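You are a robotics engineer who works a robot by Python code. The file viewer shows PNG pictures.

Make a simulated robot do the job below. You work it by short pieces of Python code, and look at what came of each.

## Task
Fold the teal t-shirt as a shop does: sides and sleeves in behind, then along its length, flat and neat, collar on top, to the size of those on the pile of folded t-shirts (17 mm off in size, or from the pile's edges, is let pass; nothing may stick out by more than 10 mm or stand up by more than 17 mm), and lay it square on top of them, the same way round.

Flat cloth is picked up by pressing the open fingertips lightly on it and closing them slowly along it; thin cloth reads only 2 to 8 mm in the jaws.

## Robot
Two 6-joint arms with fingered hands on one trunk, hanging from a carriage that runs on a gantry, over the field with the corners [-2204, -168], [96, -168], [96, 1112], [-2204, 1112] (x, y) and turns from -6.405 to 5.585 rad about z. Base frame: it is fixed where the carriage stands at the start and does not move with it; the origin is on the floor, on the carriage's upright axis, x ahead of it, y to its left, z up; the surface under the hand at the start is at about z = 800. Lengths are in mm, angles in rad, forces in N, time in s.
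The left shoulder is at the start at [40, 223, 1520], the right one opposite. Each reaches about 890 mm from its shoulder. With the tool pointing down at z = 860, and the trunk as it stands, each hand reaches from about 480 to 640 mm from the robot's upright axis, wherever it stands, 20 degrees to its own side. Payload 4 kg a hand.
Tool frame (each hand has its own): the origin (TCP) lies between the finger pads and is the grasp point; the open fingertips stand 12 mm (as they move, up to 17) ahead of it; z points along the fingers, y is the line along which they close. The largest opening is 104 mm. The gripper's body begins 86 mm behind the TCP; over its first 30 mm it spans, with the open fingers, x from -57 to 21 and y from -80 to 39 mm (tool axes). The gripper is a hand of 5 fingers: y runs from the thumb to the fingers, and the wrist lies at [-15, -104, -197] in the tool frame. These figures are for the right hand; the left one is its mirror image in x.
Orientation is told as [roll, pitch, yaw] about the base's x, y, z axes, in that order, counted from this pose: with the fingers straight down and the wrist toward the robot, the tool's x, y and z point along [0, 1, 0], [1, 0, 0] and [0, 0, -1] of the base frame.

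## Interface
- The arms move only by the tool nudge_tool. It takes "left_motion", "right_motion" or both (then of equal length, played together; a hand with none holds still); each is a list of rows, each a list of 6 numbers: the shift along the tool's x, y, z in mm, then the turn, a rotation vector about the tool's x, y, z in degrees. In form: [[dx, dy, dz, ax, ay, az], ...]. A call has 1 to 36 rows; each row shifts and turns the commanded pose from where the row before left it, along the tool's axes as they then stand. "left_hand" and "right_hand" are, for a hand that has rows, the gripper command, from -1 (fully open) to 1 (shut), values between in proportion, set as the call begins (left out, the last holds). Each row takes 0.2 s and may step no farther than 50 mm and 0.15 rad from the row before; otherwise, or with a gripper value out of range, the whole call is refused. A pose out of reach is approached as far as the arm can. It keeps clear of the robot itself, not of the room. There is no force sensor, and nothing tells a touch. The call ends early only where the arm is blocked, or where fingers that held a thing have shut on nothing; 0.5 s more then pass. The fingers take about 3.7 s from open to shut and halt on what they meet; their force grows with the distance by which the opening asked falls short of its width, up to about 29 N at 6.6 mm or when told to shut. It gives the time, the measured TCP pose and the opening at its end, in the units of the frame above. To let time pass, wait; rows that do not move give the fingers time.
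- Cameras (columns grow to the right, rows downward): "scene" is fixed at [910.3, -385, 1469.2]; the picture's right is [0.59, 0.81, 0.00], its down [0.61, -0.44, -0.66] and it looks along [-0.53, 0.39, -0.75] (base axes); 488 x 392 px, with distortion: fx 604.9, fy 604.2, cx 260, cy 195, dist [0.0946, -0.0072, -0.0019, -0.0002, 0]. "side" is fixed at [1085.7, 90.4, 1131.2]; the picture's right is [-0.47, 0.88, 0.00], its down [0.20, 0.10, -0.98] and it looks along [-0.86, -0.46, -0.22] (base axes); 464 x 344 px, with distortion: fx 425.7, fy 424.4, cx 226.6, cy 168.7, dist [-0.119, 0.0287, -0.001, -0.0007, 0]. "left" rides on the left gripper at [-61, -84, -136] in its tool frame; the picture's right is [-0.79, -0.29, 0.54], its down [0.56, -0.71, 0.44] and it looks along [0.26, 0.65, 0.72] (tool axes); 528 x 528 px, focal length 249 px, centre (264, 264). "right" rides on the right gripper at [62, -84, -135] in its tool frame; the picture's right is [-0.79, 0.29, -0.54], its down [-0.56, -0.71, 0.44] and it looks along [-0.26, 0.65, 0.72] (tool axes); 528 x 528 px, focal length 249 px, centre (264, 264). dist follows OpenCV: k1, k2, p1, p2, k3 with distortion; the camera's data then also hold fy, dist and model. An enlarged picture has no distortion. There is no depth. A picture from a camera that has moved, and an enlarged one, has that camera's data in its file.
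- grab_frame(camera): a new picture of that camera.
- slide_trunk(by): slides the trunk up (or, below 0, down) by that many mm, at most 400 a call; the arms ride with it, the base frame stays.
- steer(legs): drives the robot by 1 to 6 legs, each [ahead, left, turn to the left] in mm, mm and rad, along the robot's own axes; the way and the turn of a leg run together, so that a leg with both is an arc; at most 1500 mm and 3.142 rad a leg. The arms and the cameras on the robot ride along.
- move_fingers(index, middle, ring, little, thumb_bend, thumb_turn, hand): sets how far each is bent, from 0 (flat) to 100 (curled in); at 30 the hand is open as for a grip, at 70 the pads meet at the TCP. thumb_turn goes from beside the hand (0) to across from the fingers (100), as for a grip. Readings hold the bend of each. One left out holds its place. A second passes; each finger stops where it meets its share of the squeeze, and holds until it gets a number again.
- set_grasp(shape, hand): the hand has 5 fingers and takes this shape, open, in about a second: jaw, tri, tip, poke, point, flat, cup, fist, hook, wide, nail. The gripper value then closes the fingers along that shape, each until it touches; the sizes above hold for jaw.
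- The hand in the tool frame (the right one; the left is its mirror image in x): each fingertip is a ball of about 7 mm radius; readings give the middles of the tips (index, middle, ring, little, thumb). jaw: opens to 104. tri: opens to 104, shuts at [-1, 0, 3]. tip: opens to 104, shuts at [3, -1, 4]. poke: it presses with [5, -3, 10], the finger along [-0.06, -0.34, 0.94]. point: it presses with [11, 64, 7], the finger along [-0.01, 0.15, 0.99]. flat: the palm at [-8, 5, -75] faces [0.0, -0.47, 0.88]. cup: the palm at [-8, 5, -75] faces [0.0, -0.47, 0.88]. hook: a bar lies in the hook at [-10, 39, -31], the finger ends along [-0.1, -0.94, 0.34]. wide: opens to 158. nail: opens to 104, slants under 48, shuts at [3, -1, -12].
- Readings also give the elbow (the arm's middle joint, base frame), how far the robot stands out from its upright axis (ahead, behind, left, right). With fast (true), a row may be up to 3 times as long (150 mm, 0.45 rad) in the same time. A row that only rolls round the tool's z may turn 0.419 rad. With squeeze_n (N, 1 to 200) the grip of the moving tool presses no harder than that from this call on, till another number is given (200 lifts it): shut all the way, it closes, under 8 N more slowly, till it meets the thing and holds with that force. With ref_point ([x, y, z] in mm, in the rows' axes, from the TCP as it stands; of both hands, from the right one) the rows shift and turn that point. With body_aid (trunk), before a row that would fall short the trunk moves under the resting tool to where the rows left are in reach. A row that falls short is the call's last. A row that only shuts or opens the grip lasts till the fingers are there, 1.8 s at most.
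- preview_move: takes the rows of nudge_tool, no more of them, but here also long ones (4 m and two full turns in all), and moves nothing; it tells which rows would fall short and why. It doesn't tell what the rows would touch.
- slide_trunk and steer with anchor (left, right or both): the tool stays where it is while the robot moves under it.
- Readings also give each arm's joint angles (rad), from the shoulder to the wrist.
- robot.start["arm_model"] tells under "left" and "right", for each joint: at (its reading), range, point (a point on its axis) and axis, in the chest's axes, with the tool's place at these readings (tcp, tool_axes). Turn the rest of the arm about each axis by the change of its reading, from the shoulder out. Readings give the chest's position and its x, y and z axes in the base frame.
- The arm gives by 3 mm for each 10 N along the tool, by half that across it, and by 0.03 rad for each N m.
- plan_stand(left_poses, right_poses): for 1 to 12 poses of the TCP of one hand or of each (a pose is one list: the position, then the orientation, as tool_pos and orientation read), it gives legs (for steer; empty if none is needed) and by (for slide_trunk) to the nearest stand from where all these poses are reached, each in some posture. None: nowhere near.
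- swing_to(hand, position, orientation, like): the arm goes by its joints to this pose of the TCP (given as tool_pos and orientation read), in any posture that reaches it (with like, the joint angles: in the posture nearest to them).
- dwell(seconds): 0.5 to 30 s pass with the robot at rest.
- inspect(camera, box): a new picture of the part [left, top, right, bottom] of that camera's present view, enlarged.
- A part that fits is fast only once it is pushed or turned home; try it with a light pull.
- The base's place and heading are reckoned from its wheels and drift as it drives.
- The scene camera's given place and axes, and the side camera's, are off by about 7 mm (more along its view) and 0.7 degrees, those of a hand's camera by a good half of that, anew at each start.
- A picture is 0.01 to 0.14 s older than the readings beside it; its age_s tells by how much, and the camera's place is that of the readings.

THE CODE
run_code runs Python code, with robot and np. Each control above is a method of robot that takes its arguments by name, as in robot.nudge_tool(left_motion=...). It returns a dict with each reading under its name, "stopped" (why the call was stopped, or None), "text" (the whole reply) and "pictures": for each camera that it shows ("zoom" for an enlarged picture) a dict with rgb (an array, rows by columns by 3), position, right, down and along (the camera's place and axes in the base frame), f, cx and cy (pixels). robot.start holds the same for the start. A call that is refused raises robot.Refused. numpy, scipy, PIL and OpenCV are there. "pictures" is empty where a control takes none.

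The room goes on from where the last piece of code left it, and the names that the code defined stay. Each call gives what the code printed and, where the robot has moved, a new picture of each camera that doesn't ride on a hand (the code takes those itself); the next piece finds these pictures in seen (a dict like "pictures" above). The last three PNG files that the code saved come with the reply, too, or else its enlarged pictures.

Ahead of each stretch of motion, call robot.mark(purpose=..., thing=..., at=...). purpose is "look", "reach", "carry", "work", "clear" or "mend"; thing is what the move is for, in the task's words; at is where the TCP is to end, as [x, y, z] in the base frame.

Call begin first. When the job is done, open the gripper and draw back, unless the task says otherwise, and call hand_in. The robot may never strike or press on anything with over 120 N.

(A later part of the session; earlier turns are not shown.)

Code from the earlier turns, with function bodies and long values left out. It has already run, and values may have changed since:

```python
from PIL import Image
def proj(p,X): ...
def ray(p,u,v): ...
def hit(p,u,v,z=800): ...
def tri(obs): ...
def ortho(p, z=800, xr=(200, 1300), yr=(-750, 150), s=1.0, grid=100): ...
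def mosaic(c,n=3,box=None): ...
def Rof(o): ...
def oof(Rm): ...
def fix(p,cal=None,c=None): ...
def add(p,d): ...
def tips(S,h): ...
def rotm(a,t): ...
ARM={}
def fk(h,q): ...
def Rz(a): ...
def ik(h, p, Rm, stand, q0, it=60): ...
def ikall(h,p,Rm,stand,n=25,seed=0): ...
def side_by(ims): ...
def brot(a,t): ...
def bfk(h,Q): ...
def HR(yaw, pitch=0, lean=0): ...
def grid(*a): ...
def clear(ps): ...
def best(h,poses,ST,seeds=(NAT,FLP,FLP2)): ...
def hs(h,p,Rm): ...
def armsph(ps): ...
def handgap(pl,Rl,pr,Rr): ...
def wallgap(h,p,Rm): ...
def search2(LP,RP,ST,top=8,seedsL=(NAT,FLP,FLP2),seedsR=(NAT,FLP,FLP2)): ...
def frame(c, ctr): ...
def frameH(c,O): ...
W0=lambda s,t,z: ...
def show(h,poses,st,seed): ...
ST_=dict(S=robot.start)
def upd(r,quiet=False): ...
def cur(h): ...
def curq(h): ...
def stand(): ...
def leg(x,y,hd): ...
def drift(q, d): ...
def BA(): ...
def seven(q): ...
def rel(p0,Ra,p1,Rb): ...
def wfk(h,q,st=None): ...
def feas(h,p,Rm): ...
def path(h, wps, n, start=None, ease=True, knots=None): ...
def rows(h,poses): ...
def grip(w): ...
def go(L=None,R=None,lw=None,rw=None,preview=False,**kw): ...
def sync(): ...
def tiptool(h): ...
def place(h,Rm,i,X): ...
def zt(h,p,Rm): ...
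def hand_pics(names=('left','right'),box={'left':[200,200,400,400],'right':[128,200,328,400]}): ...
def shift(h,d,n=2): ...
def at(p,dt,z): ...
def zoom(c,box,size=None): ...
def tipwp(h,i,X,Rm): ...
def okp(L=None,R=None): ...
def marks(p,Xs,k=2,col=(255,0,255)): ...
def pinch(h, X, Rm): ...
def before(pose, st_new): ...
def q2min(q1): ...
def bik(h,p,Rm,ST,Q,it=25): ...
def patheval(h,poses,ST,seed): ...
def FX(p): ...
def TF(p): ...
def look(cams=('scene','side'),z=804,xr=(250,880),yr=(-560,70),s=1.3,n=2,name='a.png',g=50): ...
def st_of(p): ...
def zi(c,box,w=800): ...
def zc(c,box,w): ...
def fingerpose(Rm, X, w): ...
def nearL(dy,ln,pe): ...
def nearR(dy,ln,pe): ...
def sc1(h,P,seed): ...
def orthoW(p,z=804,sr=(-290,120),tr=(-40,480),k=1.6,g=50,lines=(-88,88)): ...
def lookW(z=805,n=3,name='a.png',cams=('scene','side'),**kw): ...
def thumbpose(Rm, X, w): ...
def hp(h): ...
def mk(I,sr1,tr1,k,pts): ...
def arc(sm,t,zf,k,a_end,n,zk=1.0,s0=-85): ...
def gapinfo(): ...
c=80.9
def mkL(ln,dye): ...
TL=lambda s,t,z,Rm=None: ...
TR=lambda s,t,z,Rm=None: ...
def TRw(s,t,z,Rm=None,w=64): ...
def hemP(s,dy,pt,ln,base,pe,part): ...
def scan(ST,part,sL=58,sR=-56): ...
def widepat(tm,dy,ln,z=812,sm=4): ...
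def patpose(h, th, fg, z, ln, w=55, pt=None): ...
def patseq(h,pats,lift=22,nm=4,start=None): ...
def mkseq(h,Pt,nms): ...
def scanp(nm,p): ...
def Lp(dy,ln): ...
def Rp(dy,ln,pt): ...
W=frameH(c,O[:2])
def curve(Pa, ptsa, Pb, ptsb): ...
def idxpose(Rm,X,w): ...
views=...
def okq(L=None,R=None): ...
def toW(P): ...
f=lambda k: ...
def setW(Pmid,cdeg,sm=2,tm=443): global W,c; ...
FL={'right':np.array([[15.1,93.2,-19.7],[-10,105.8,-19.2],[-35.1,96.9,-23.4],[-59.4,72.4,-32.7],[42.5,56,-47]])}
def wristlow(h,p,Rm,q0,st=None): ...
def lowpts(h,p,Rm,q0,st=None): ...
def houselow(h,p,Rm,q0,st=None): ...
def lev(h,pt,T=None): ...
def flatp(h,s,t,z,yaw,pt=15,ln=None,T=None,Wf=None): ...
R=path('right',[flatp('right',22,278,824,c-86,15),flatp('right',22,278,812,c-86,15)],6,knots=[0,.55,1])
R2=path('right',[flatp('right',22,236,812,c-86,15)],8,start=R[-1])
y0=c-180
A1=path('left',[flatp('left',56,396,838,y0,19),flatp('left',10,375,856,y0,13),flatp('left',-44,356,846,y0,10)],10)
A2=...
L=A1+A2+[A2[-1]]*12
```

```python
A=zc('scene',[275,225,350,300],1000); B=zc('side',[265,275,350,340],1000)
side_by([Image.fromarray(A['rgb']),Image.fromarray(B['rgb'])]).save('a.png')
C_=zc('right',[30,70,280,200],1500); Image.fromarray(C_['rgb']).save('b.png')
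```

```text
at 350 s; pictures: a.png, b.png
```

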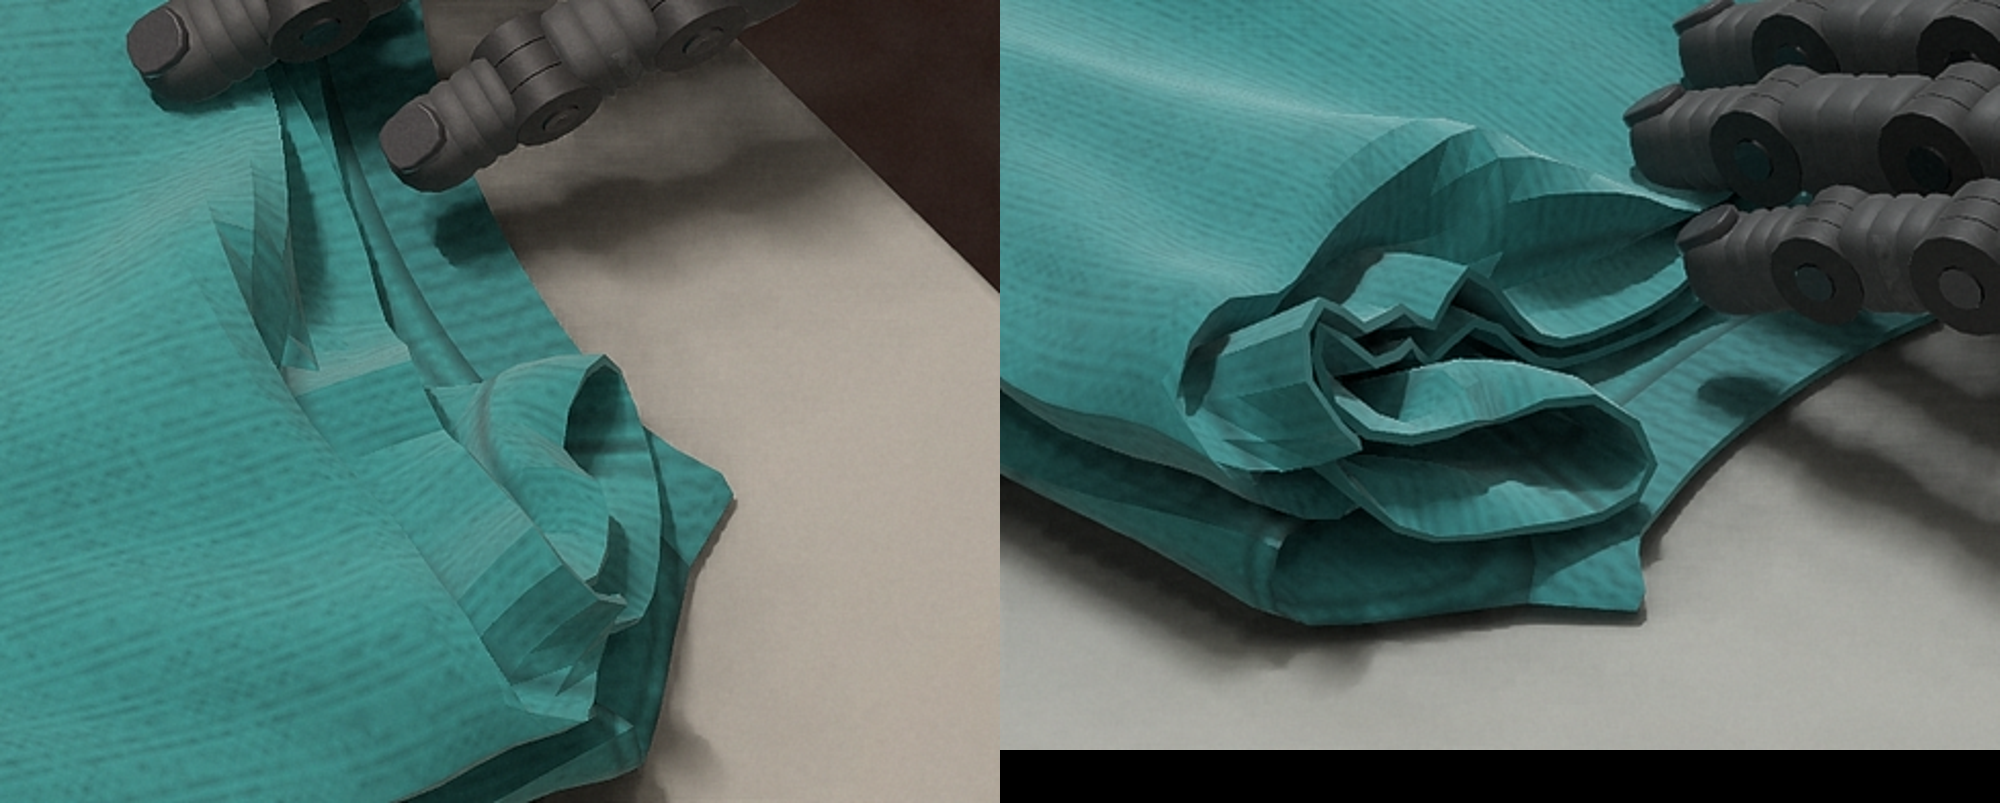

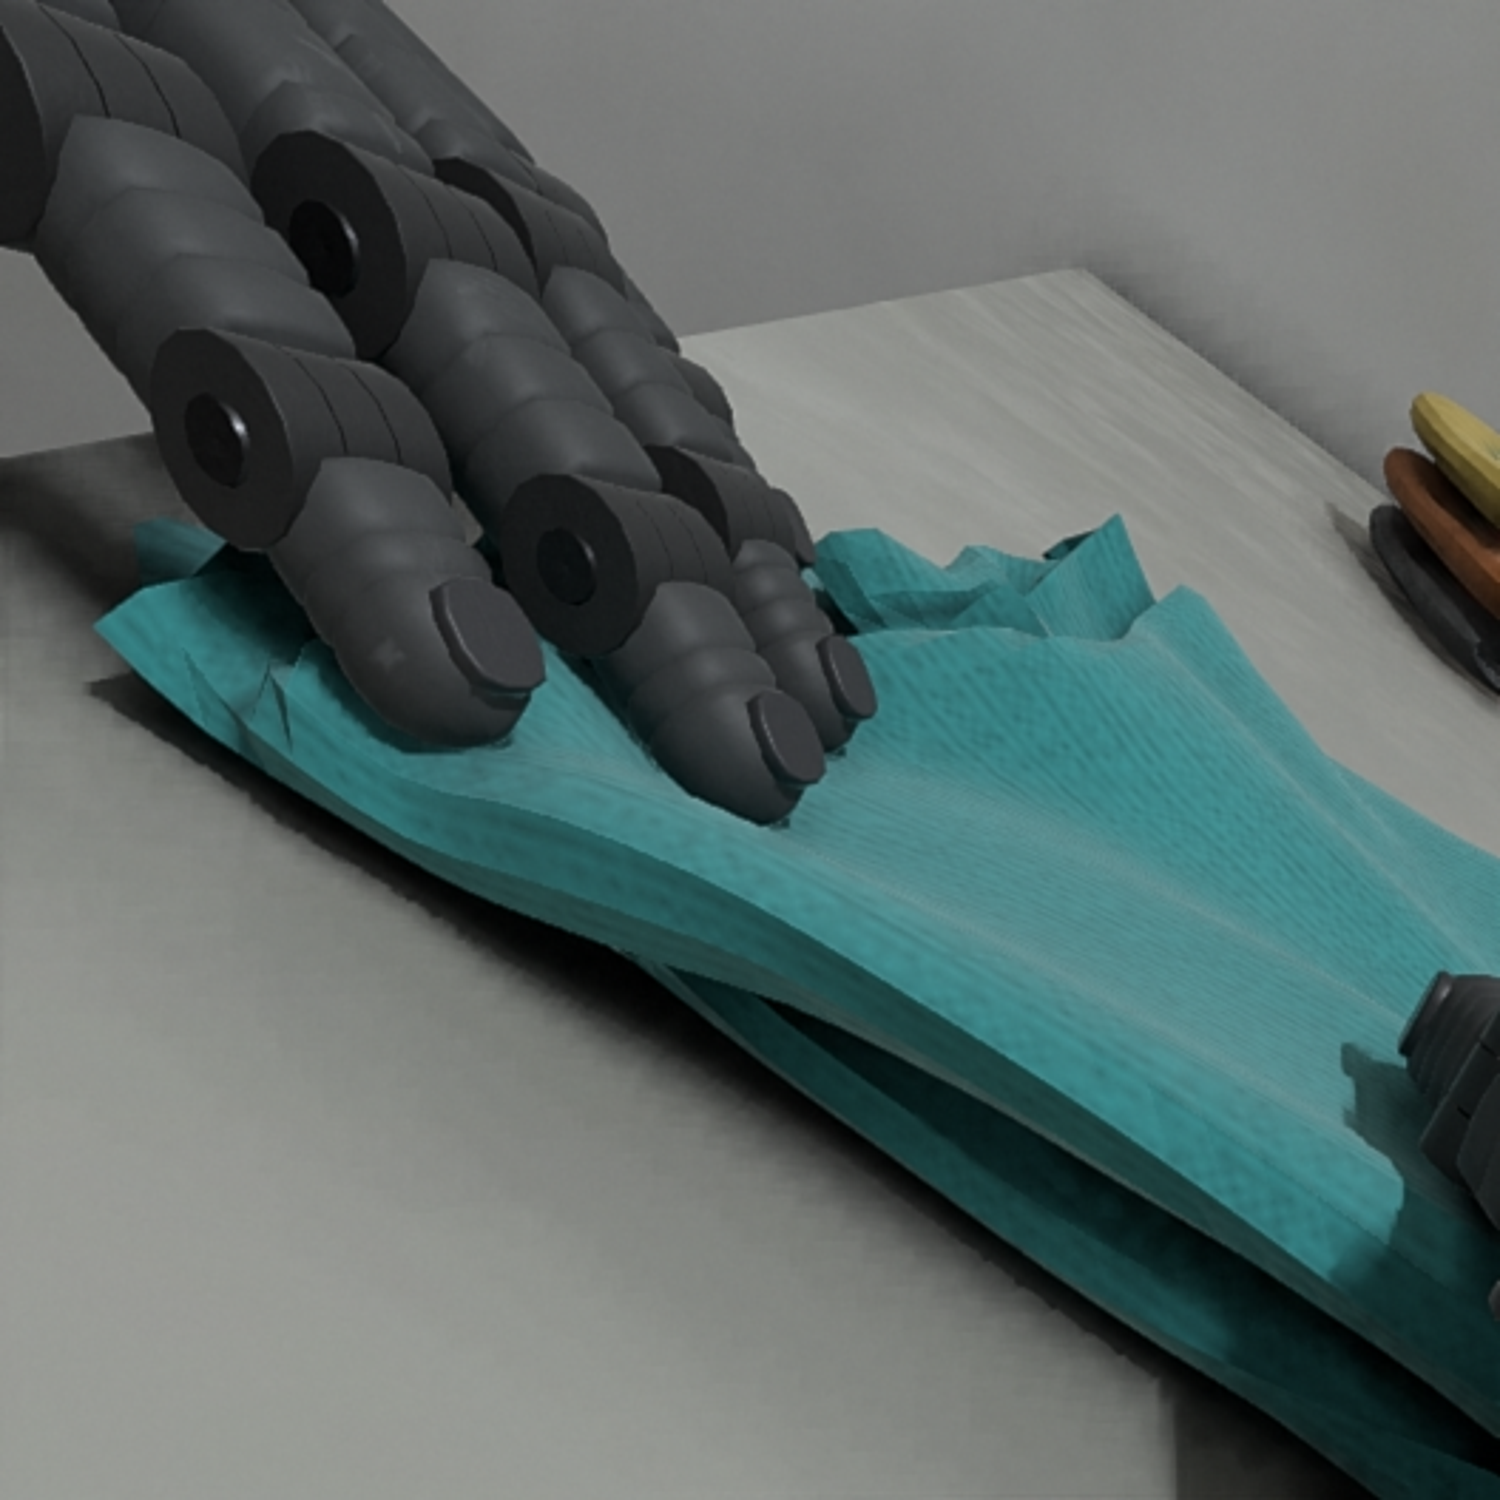

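```python
A1=path('left',[flatp('left',-48,394,836,y0,19),flatp('left',0,380,852,y0-4,13),flatp('left',34,368,842,y0-10,10)],10)
A2=path('left',[flatp('left',38,372,820,y0-10,10),flatp('left',45,392,817.5,y0-10,12),flatp('left',51,408,817,y0-10,16),flatp('left',52,411,812,y0-10,22)],14,start=A1[-1],knots=[0,.24,.55,.8,1])
L=A1+A2+[A2[-1]]*10
print([houselow('left',*p,curq('left'))[0][0] for p in (A1[-1],A2[3],A2[-1])])
for p in (A2[3],A2[-1]): print(toW(p[0]+FL['left']@p[1].T).round(0).tolist())
if okp(L):
    robot.mark(purpose='work',thing='far hem corner of the teal t-shirt, smoothed flat',at=list(map(float,L[-1][0])))
    go(L)
    print(toW(tips(ST_['S'],'left')).round(1).tolist())
    views(hand='right')
```

```text
[([755.0, 126.0], 887), ([756.0, 133.0], 864), ([764.0, 191.0], 799)]
[[16.0, 387.0, 826.0], [38.0, 372.0, 820.0], [65.0, 377.0, 820.0], [94.0, 395.0, 826.0], [3.0, 435.0, 845.0]]
[[30.0, 427.0, 814.0], [52.0, 411.0, 812.0], [79.0, 416.0, 812.0], [108.0, 436.0, 814.0], [15.0, 477.0, 822.0]]
t 356.6 stopped None base [88.9, 304.5, -0.874] chest [91.1, 304.3, 1250.0] hd -50.12
  left [622.9, 22.7, 756.9] [  -3.3  -22.3 -119.2] w 96.0 q [ 0.47  0.28  1.13  1.28 -1.43 -1.38]
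  right [425.1, -149.2, 769.6] [  5.2 -15.7 -13.1] w 96.0 q [ 0.24 -0.05  1.31 -2.46  0.92  2.26]
   left meas-cmd [-0.1 -0.6  1.3] [-0.3 -0.   0.2] tips [[572.2, -39.8, 815.8], [588.7, -61.7, 814.9], [614.8, -66.2, 813.9], [574.7, 11.8, 823.5]]
[[30.1, 426.9, 815.8], [52.9, 411.7, 814.9], [79.0, 416.1, 813.9], [107.9, 435.8, 815.8], [15.4, 476.4, 823.5]]
at 357 s; pictures: scene, side, a.png, b.png, c.png
```

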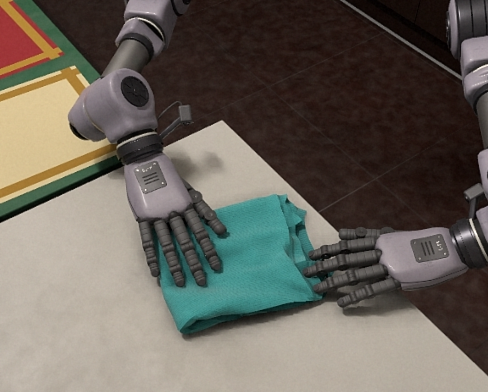

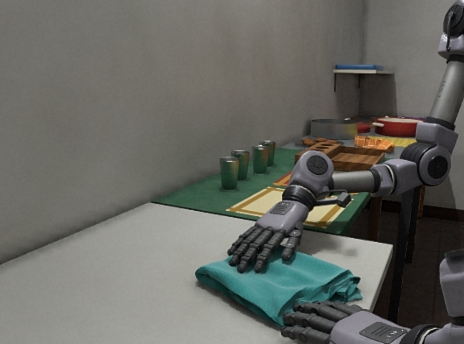

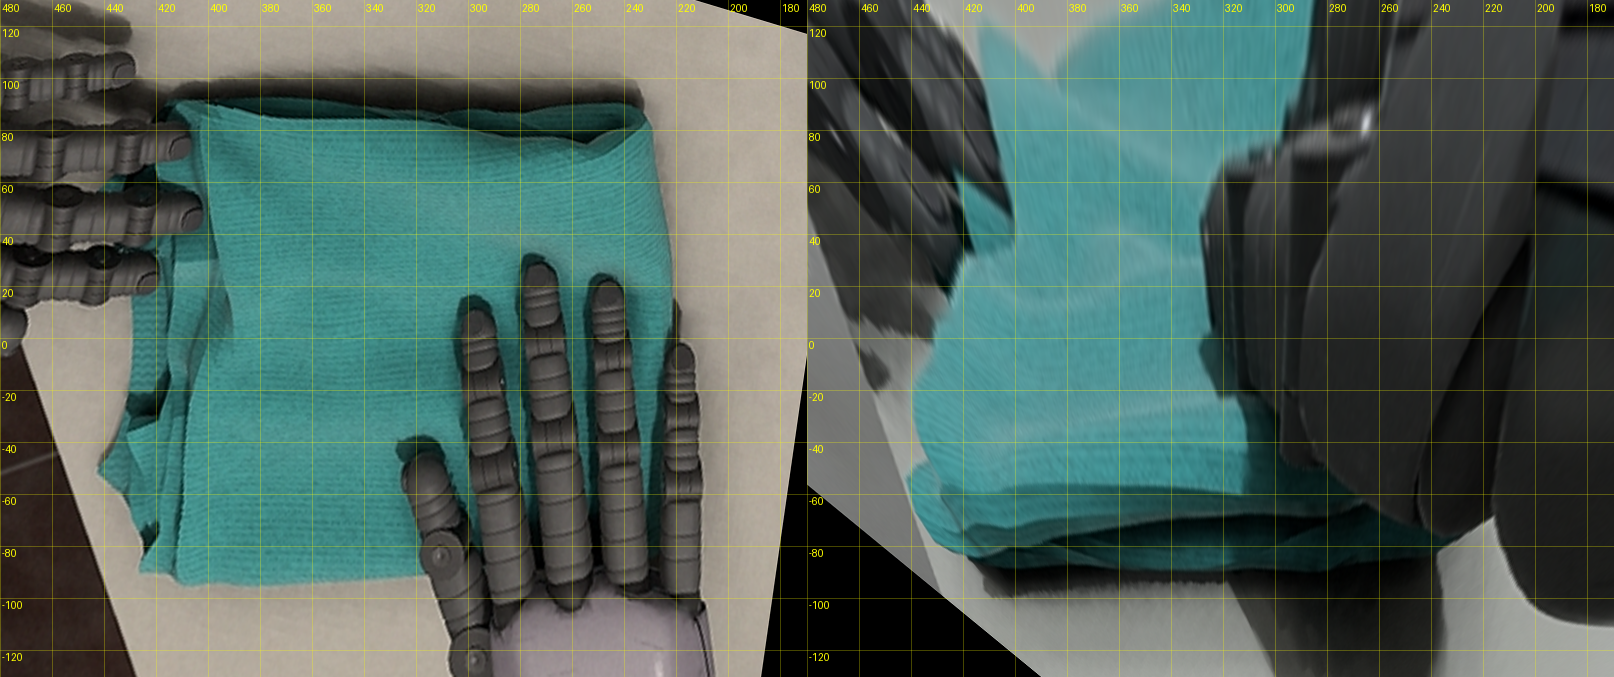

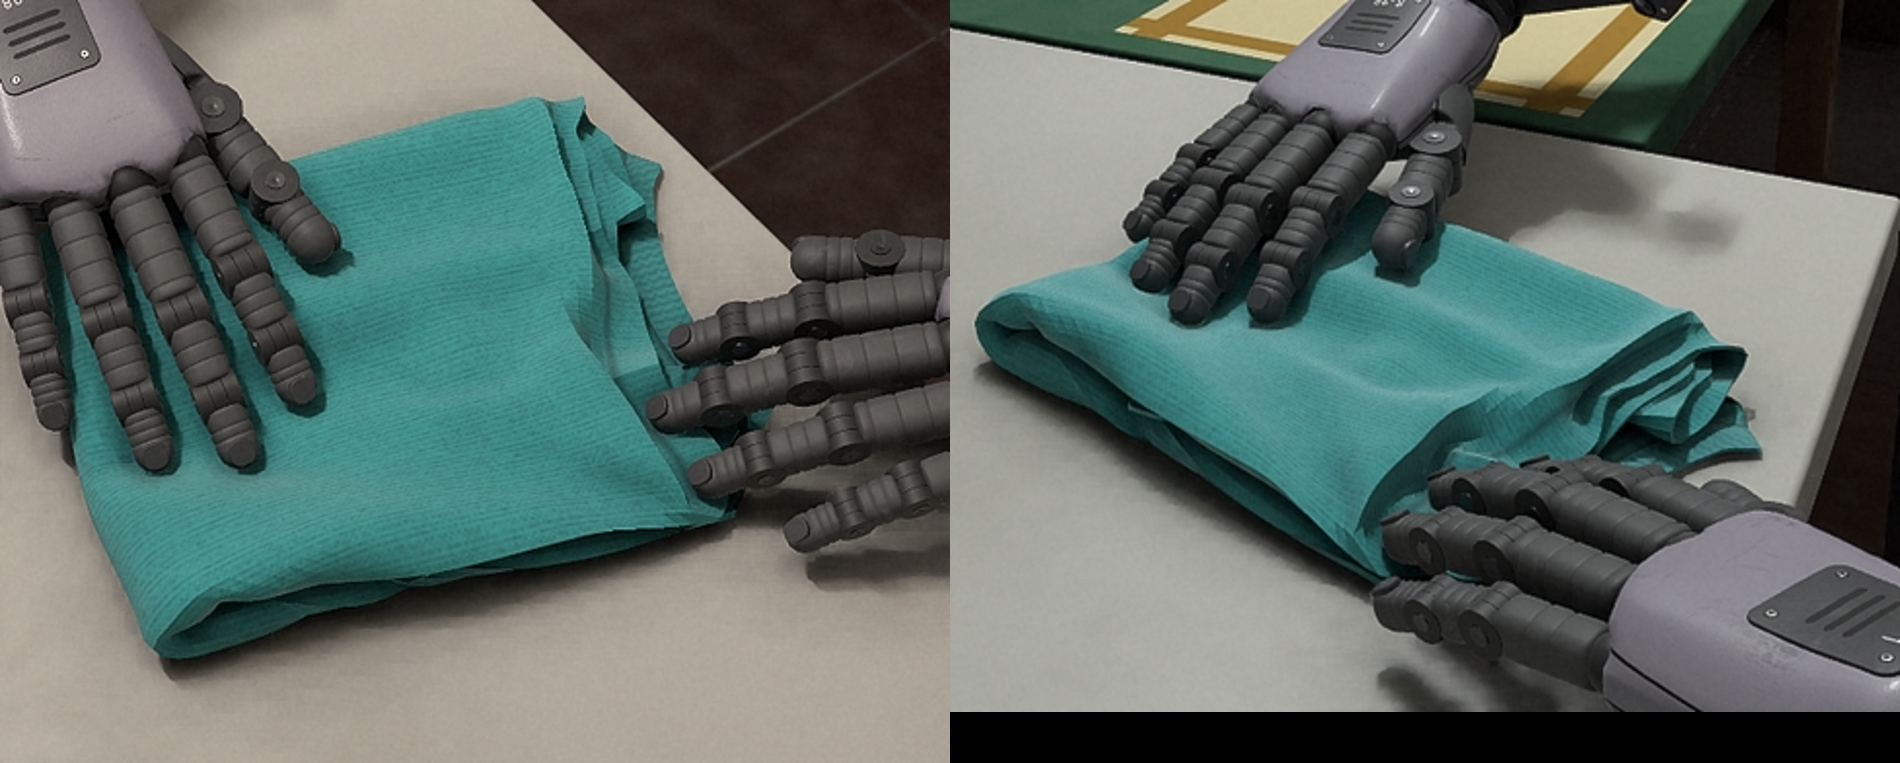

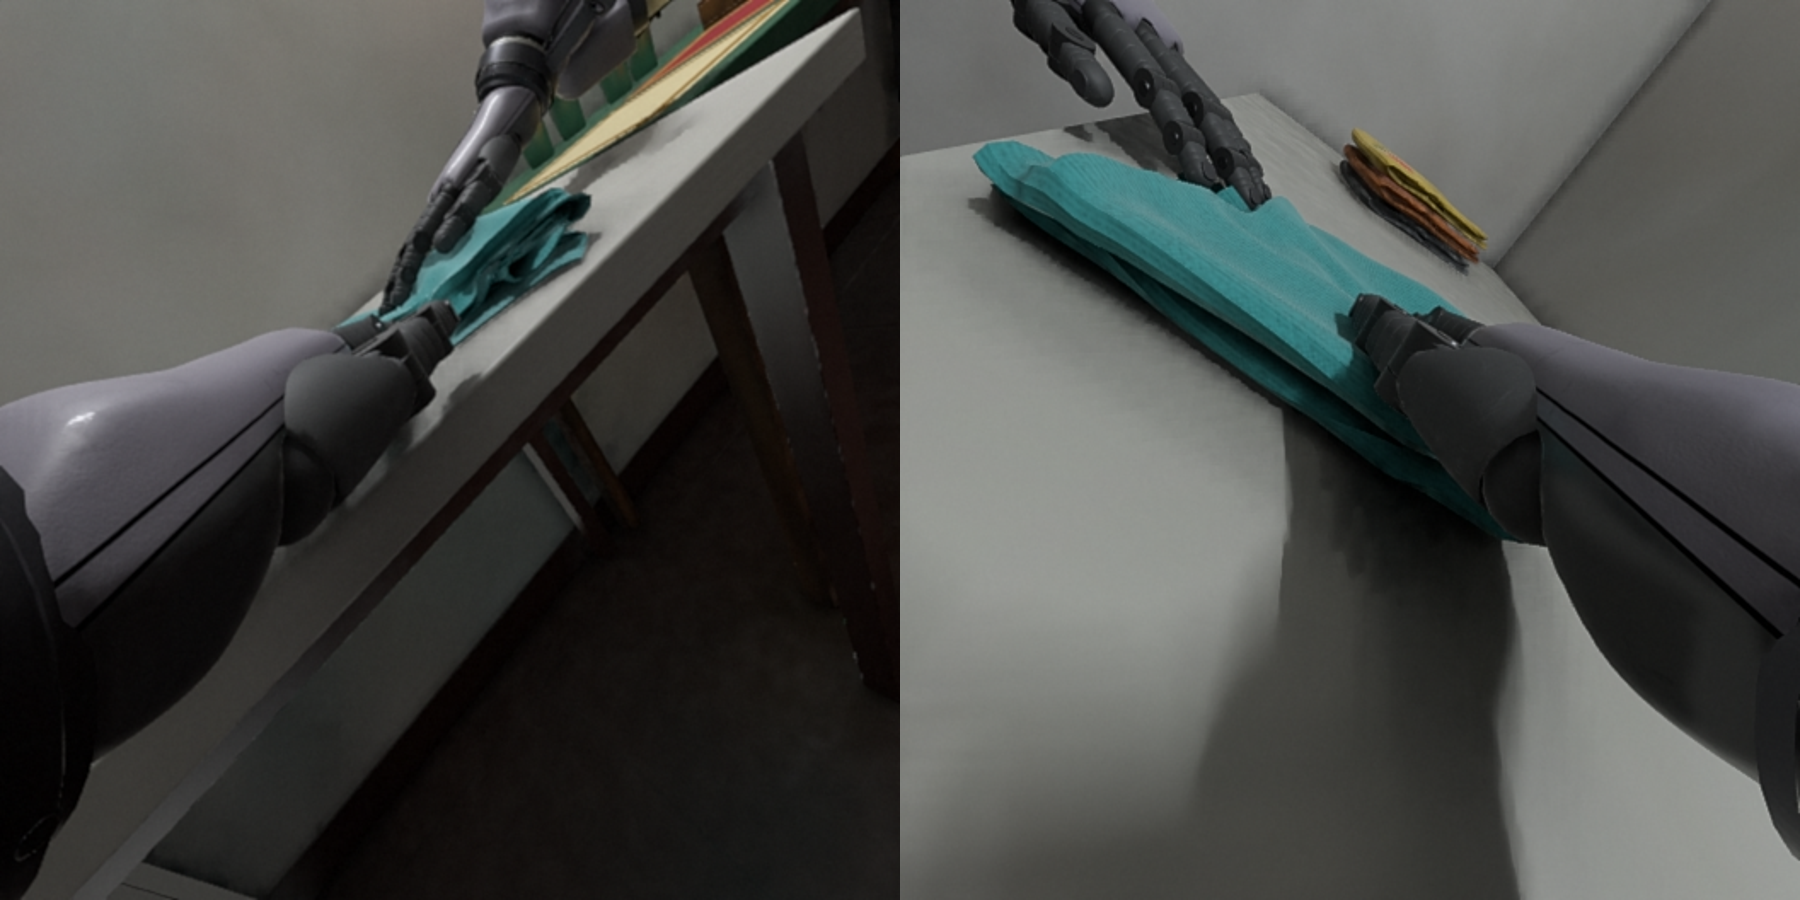

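```python
yr=c_r=c-84
R=path('right',[flatp('right',26,272,838,yr,15),flatp('right',60,252,848,yr+3,15),flatp('right',80,243,836,yr+5,15),flatp('right',80,243,812,yr+5,15)],16,knots=[0,.25,.48,.68,1])
L=path('left',[flatp('left',50,411,836,y0-10,20),flatp('left',25,398,846,y0-5,20),flatp('left',8,390,836,y0,21),flatp('left',8,390,812,y0,22)],16,knots=[0,.25,.48,.68,1])
R+=[R[-1]]*14; L+=[L[-1]]*14
print(houselow('right',*R[-1],curq('right'))[0][0],houselow('left',*L[-1],curq('left'))[0][0])
print(toW(R[-1][0]+FL['right']@R[-1][1].T).round(0).tolist())
if okp(L,R):
    robot.mark(purpose='work',thing='fold edge and hem of the teal t-shirt, pressed flat',at=list(map(float,R[-1][0])))
    go(L,R)
    for h in ARM: print(toW(tips(ST_['S'],h)).round(1).tolist())
    views(hand='right')
```

```text
([256.0, -247.0], 835) ([690.0, 200.0], 801)
[[63.0, 265.0, 812.0], [80.0, 243.0, 813.0], [76.0, 216.0, 812.0], [56.0, 187.0, 812.0], [15.0, 281.0, 831.0]]
t 363.1 stopped None base [88.8, 304.5, -0.874] chest [91.0, 304.3, 1250.0] hd -50.12
  left [559.3, 22.4, 756.8] [  -3.3  -22.1 -109.5] w 0.0 q [ 0.19  0.21  1.55  1.13 -1.26 -1.1 ]
  right [463.7, -204.4, 769.2] [  5.5 -15.3  -8.6] w 0.0 q [ 0.5  -0.03  0.91 -2.32  0.88  2.07]
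   left meas-cmd [ 0.1 -0.6  1.2] [-0.2 -0.1 -0. ] tips [[519.9, -47.9, 815.5], [539.1, -67.2, 813.5], [566.3, -66.8, 813.6], [513.6, 3.3, 823.3]]
   right meas-cmd [ 0.2 -0.5  1.5] [-0.  -0.3 -0.2] tips [[551.6, -205.7, 820.9], [558.0, -230.3, 813.8], [545.1, -254.1, 813.4], [510.3, -176.2, 833.6]]
[[-16.6, 401.8, 815.5], [8.0, 390.0, 813.5], [33.5, 399.4, 813.6], [58.5, 423.5, 816.4], [-39.5, 448.1, 823.3]]
[[65.8, 263.6, 820.9], [80.0, 242.4, 813.8], [75.8, 215.8, 813.4], [57.2, 186.0, 818.9], [17.1, 277.7, 833.6]]
at 363 s; pictures: scene, side, a.png, b.png, c.png
```

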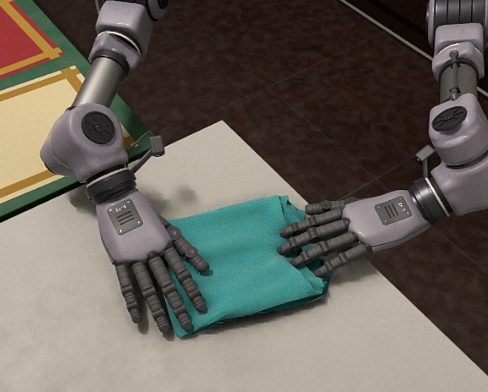

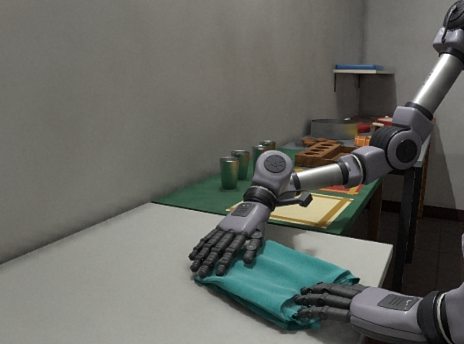

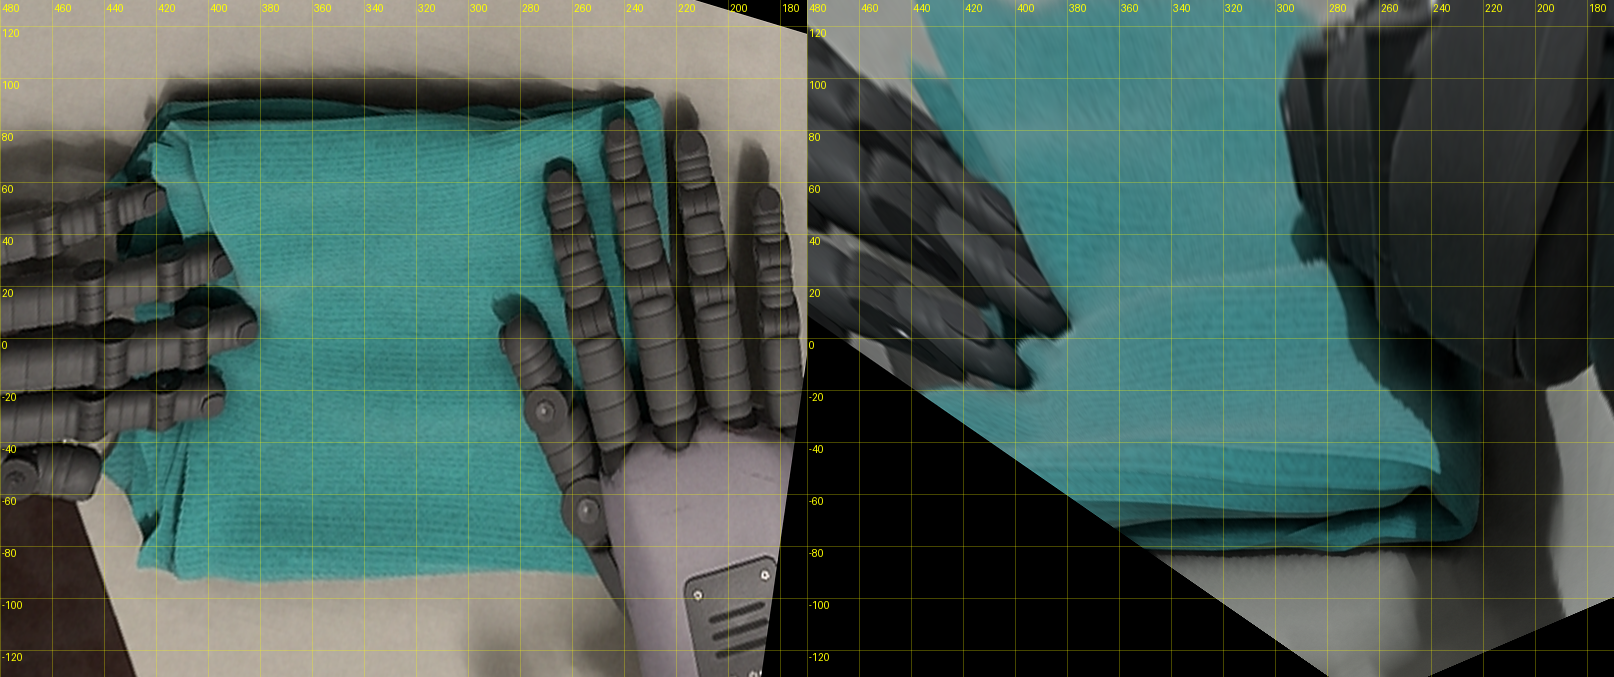

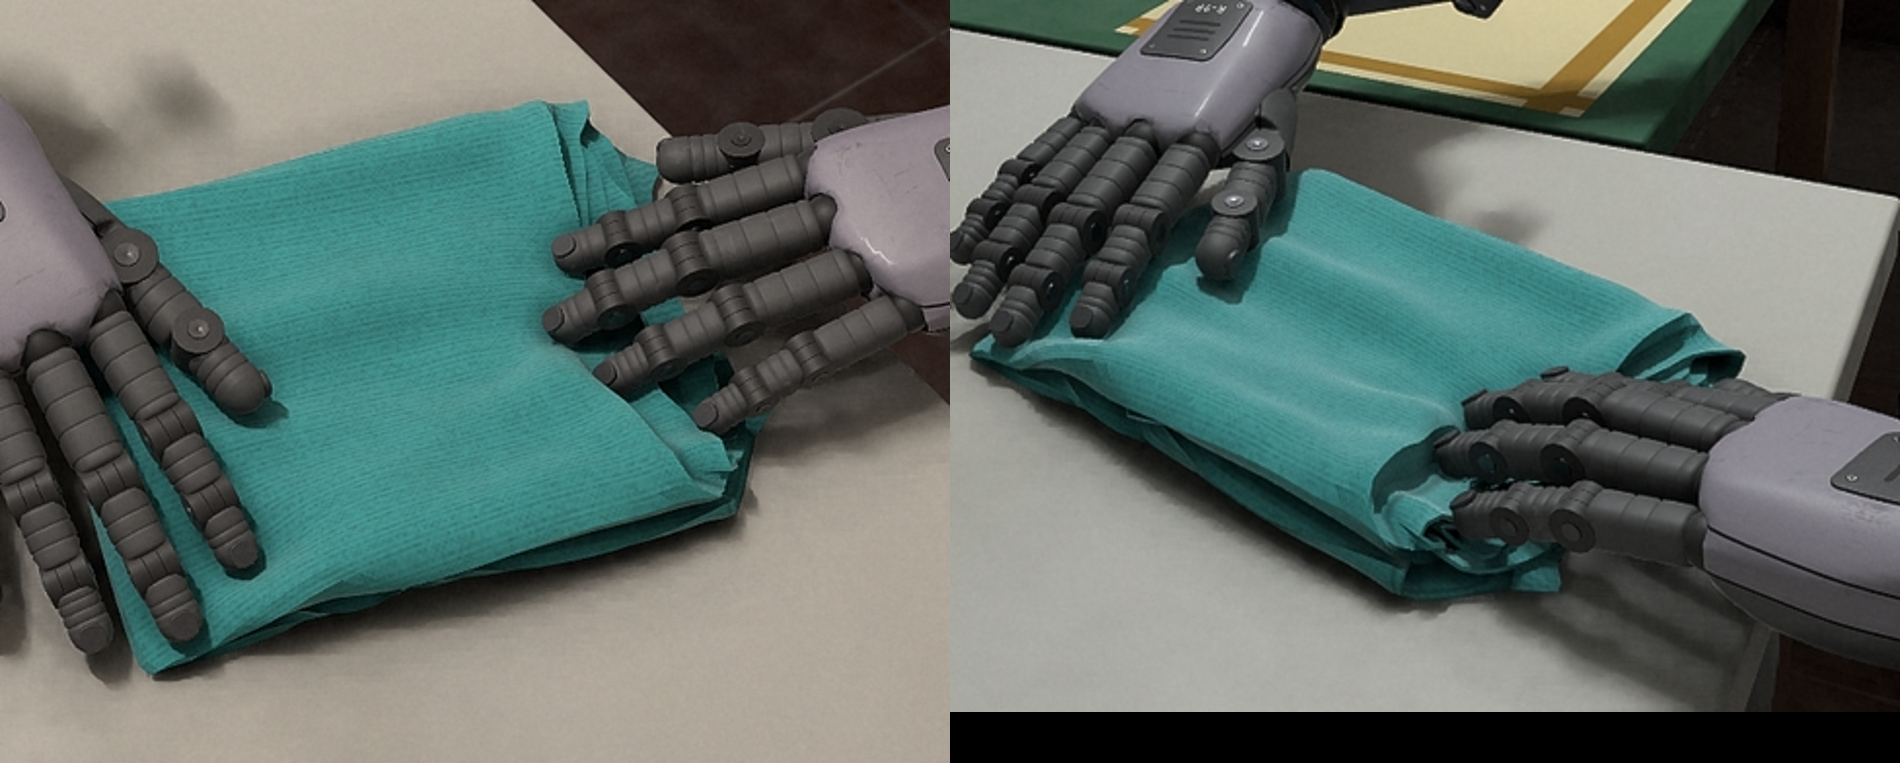

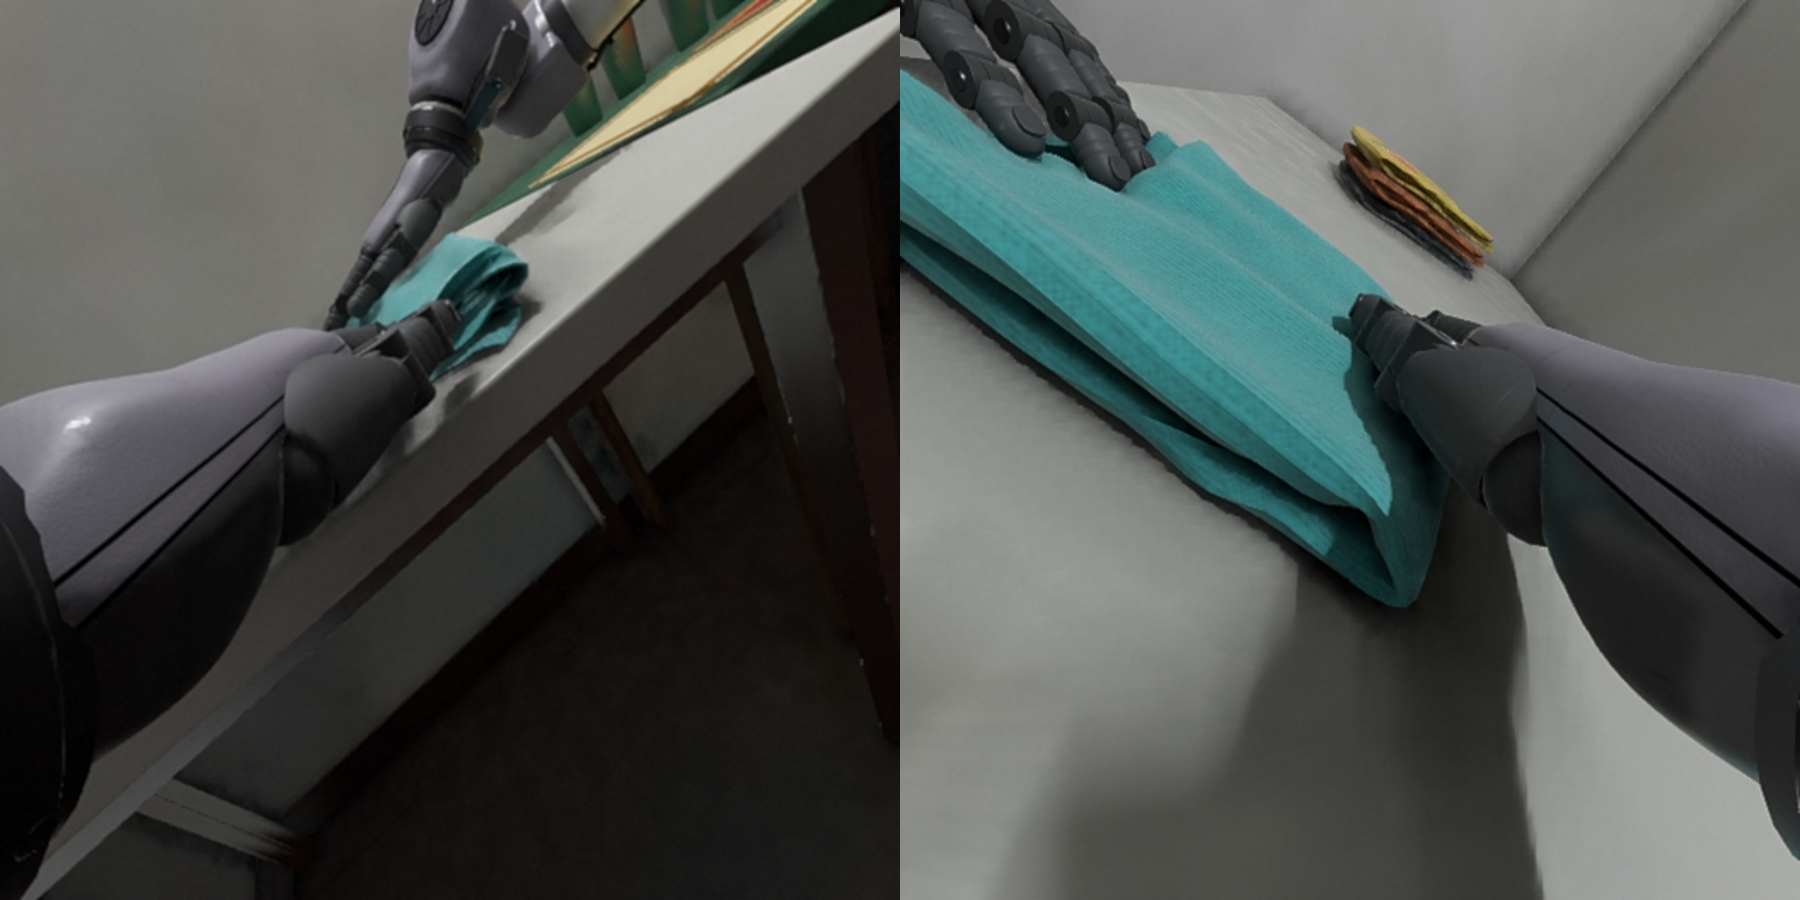

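```python
for dy in (5,20,35):
    p=flatp('right',-68,243,812,yr+dy,13); print(dy,houselow('right',*p,curq('right')),toW(p[0]+FL['right']@p[1].T).round(0).tolist()); show('right',[p],stand(),curq('right'))
p=flatp('left',-52,345,812,y0,20); show('left',[p],stand(),curq('left')); print(houselow('left',*p,curq('left')))
```

```text
5 ([([122.0, -212.0], 846), ([224.0, -124.0], 965)], array([ 0.11,  0.16,  1.5 , -2.26,  1.06,  2.24]), array([916., 889.])) [[-85.0, 265.0, 813.0], [-68.0, 243.0, 812.0], [-72.0, 216.0, 812.0], [-92.0, 187.0, 813.0], [-132.0, 281.0, 834.0]]
  r [ 322. -154.  771.] q [ 0.11  0.16  1.5  -2.26  1.06  2.24] err 0.1 marg 0.56 sv 82 cl 19
20 ([([129.0, -265.0], 842), ([228.0, -199.0], 977)], array([ 0.26,  0.21,  1.26, -2.1 ,  1.23,  1.94]), array([933., 899.])) [[-91.0, 260.0, 813.0], [-68.0, 243.0, 812.0], [-65.0, 216.0, 812.0], [-77.0, 182.0, 813.0], [-140.0, 263.0, 834.0]]
  r [ 319. -180.  771.] q [ 0.26  0.21  1.26 -2.1   1.23  1.94] err 0.0 marg 0.61 sv 91 cl 29
35 ([([147.0, -315.0], 841), ([253.0, -270.0], 980)], array([ 0.46,  0.21,  0.95, -2.06,  1.41,  1.65]), array([963., 919.])) [[-94.0, 253.0, 813.0], [-68.0, 243.0, 812.0], [-58.0, 218.0, 812.0], [-61.0, 182.0, 813.0], [-143.0, 243.0, 834.0]]
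  r [ 322. -206.  771.] q [ 0.46  0.21  0.95 -2.06  1.41  1.65] err 0.0 marg 0.59 sv 81 cl 32
  l [488.   2. 759.] q [ 0.11  0.01  1.7   0.9  -1.32 -1.03] err 0.0 marg 0.41 sv 93 cl 7
([([624.0, 173.0], 812), ([516.0, 124.0], 947)], array([ 0.11,  0.01,  1.7 ,  0.9 , -1.32, -1.03]), array([911., 905.]))
at 363 s; pictures: none, as the robot has not moved
```

```python
R=path('right',[flatp('right',74,243,838,yr+5,15),flatp('right',0,243,858,yr+6,14),flatp('right',-64,244,846,yr+8,13),flatp('right',-66,244,812,yr+8,13)],18,knots=[0,.2,.45,.7,1])
L=path('left',[flatp('left',6,390,836,y0,21),flatp('left',-25,365,850,y0,20),flatp('left',-52,345,842,y0,20),flatp('left',-52,345,812,y0,20)],18,knots=[0,.2,.45,.7,1])
R+=[R[-1]]*15; L+=[L[-1]]*15
if okp(L,R):
    robot.mark(purpose='work',thing='near fold corner and side edge of the teal t-shirt, pressed flat',at=list(map(float,R[-1][0])))
    go(L,R)
    for h in ARM: print(toW(tips(ST_['S'],h)).round(1).tolist())
    views(hand='right')
```

```text
t 370.3 stopped None base [88.9, 304.5, -0.874] chest [91.0, 304.2, 1250.0] hd -50.12
  left [488.0, 0.4, 761.3] [  -3.8  -20.7 -109.4] w 0.0 q [ 0.11  0.02  1.7   0.91 -1.32 -1.03]
  right [324.1, -159.2, 772.4] [  6.1 -13.3  -5.5] w 96.0 q [ 0.14  0.17  1.45 -2.22  1.09  2.18]
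   left meas-cmd [-0.1 -2.   2.4] [-0.7  0.   0.1] tips [[448.0, -71.2, 819.1], [467.7, -90.6, 815.6], [494.8, -90.2, 815.7], [442.2, -20.3, 827.2]]
   right meas-cmd [ 0.8 -0.1  1.3] [ 0.1 -0.3 -0.1] tips [[411.7, -155.1, 819.5], [421.1, -180.3, 813.4], [409.7, -204.8, 813.1], [371.2, -129.3, 835.7]]
[[-76.6, 356.0, 819.1], [-51.6, 344.2, 815.6], [-26.1, 353.6, 815.7], [-1.0, 377.6, 819.0], [-99.0, 402.0, 827.2]]
[[-83.0, 264.8, 819.5], [-65.7, 244.1, 813.4], [-68.4, 217.3, 813.1], [-85.0, 186.5, 819.2], [-129.7, 275.7, 835.7]]
at 370 s; pictures: scene, side, a.png, b.png, c.png
```

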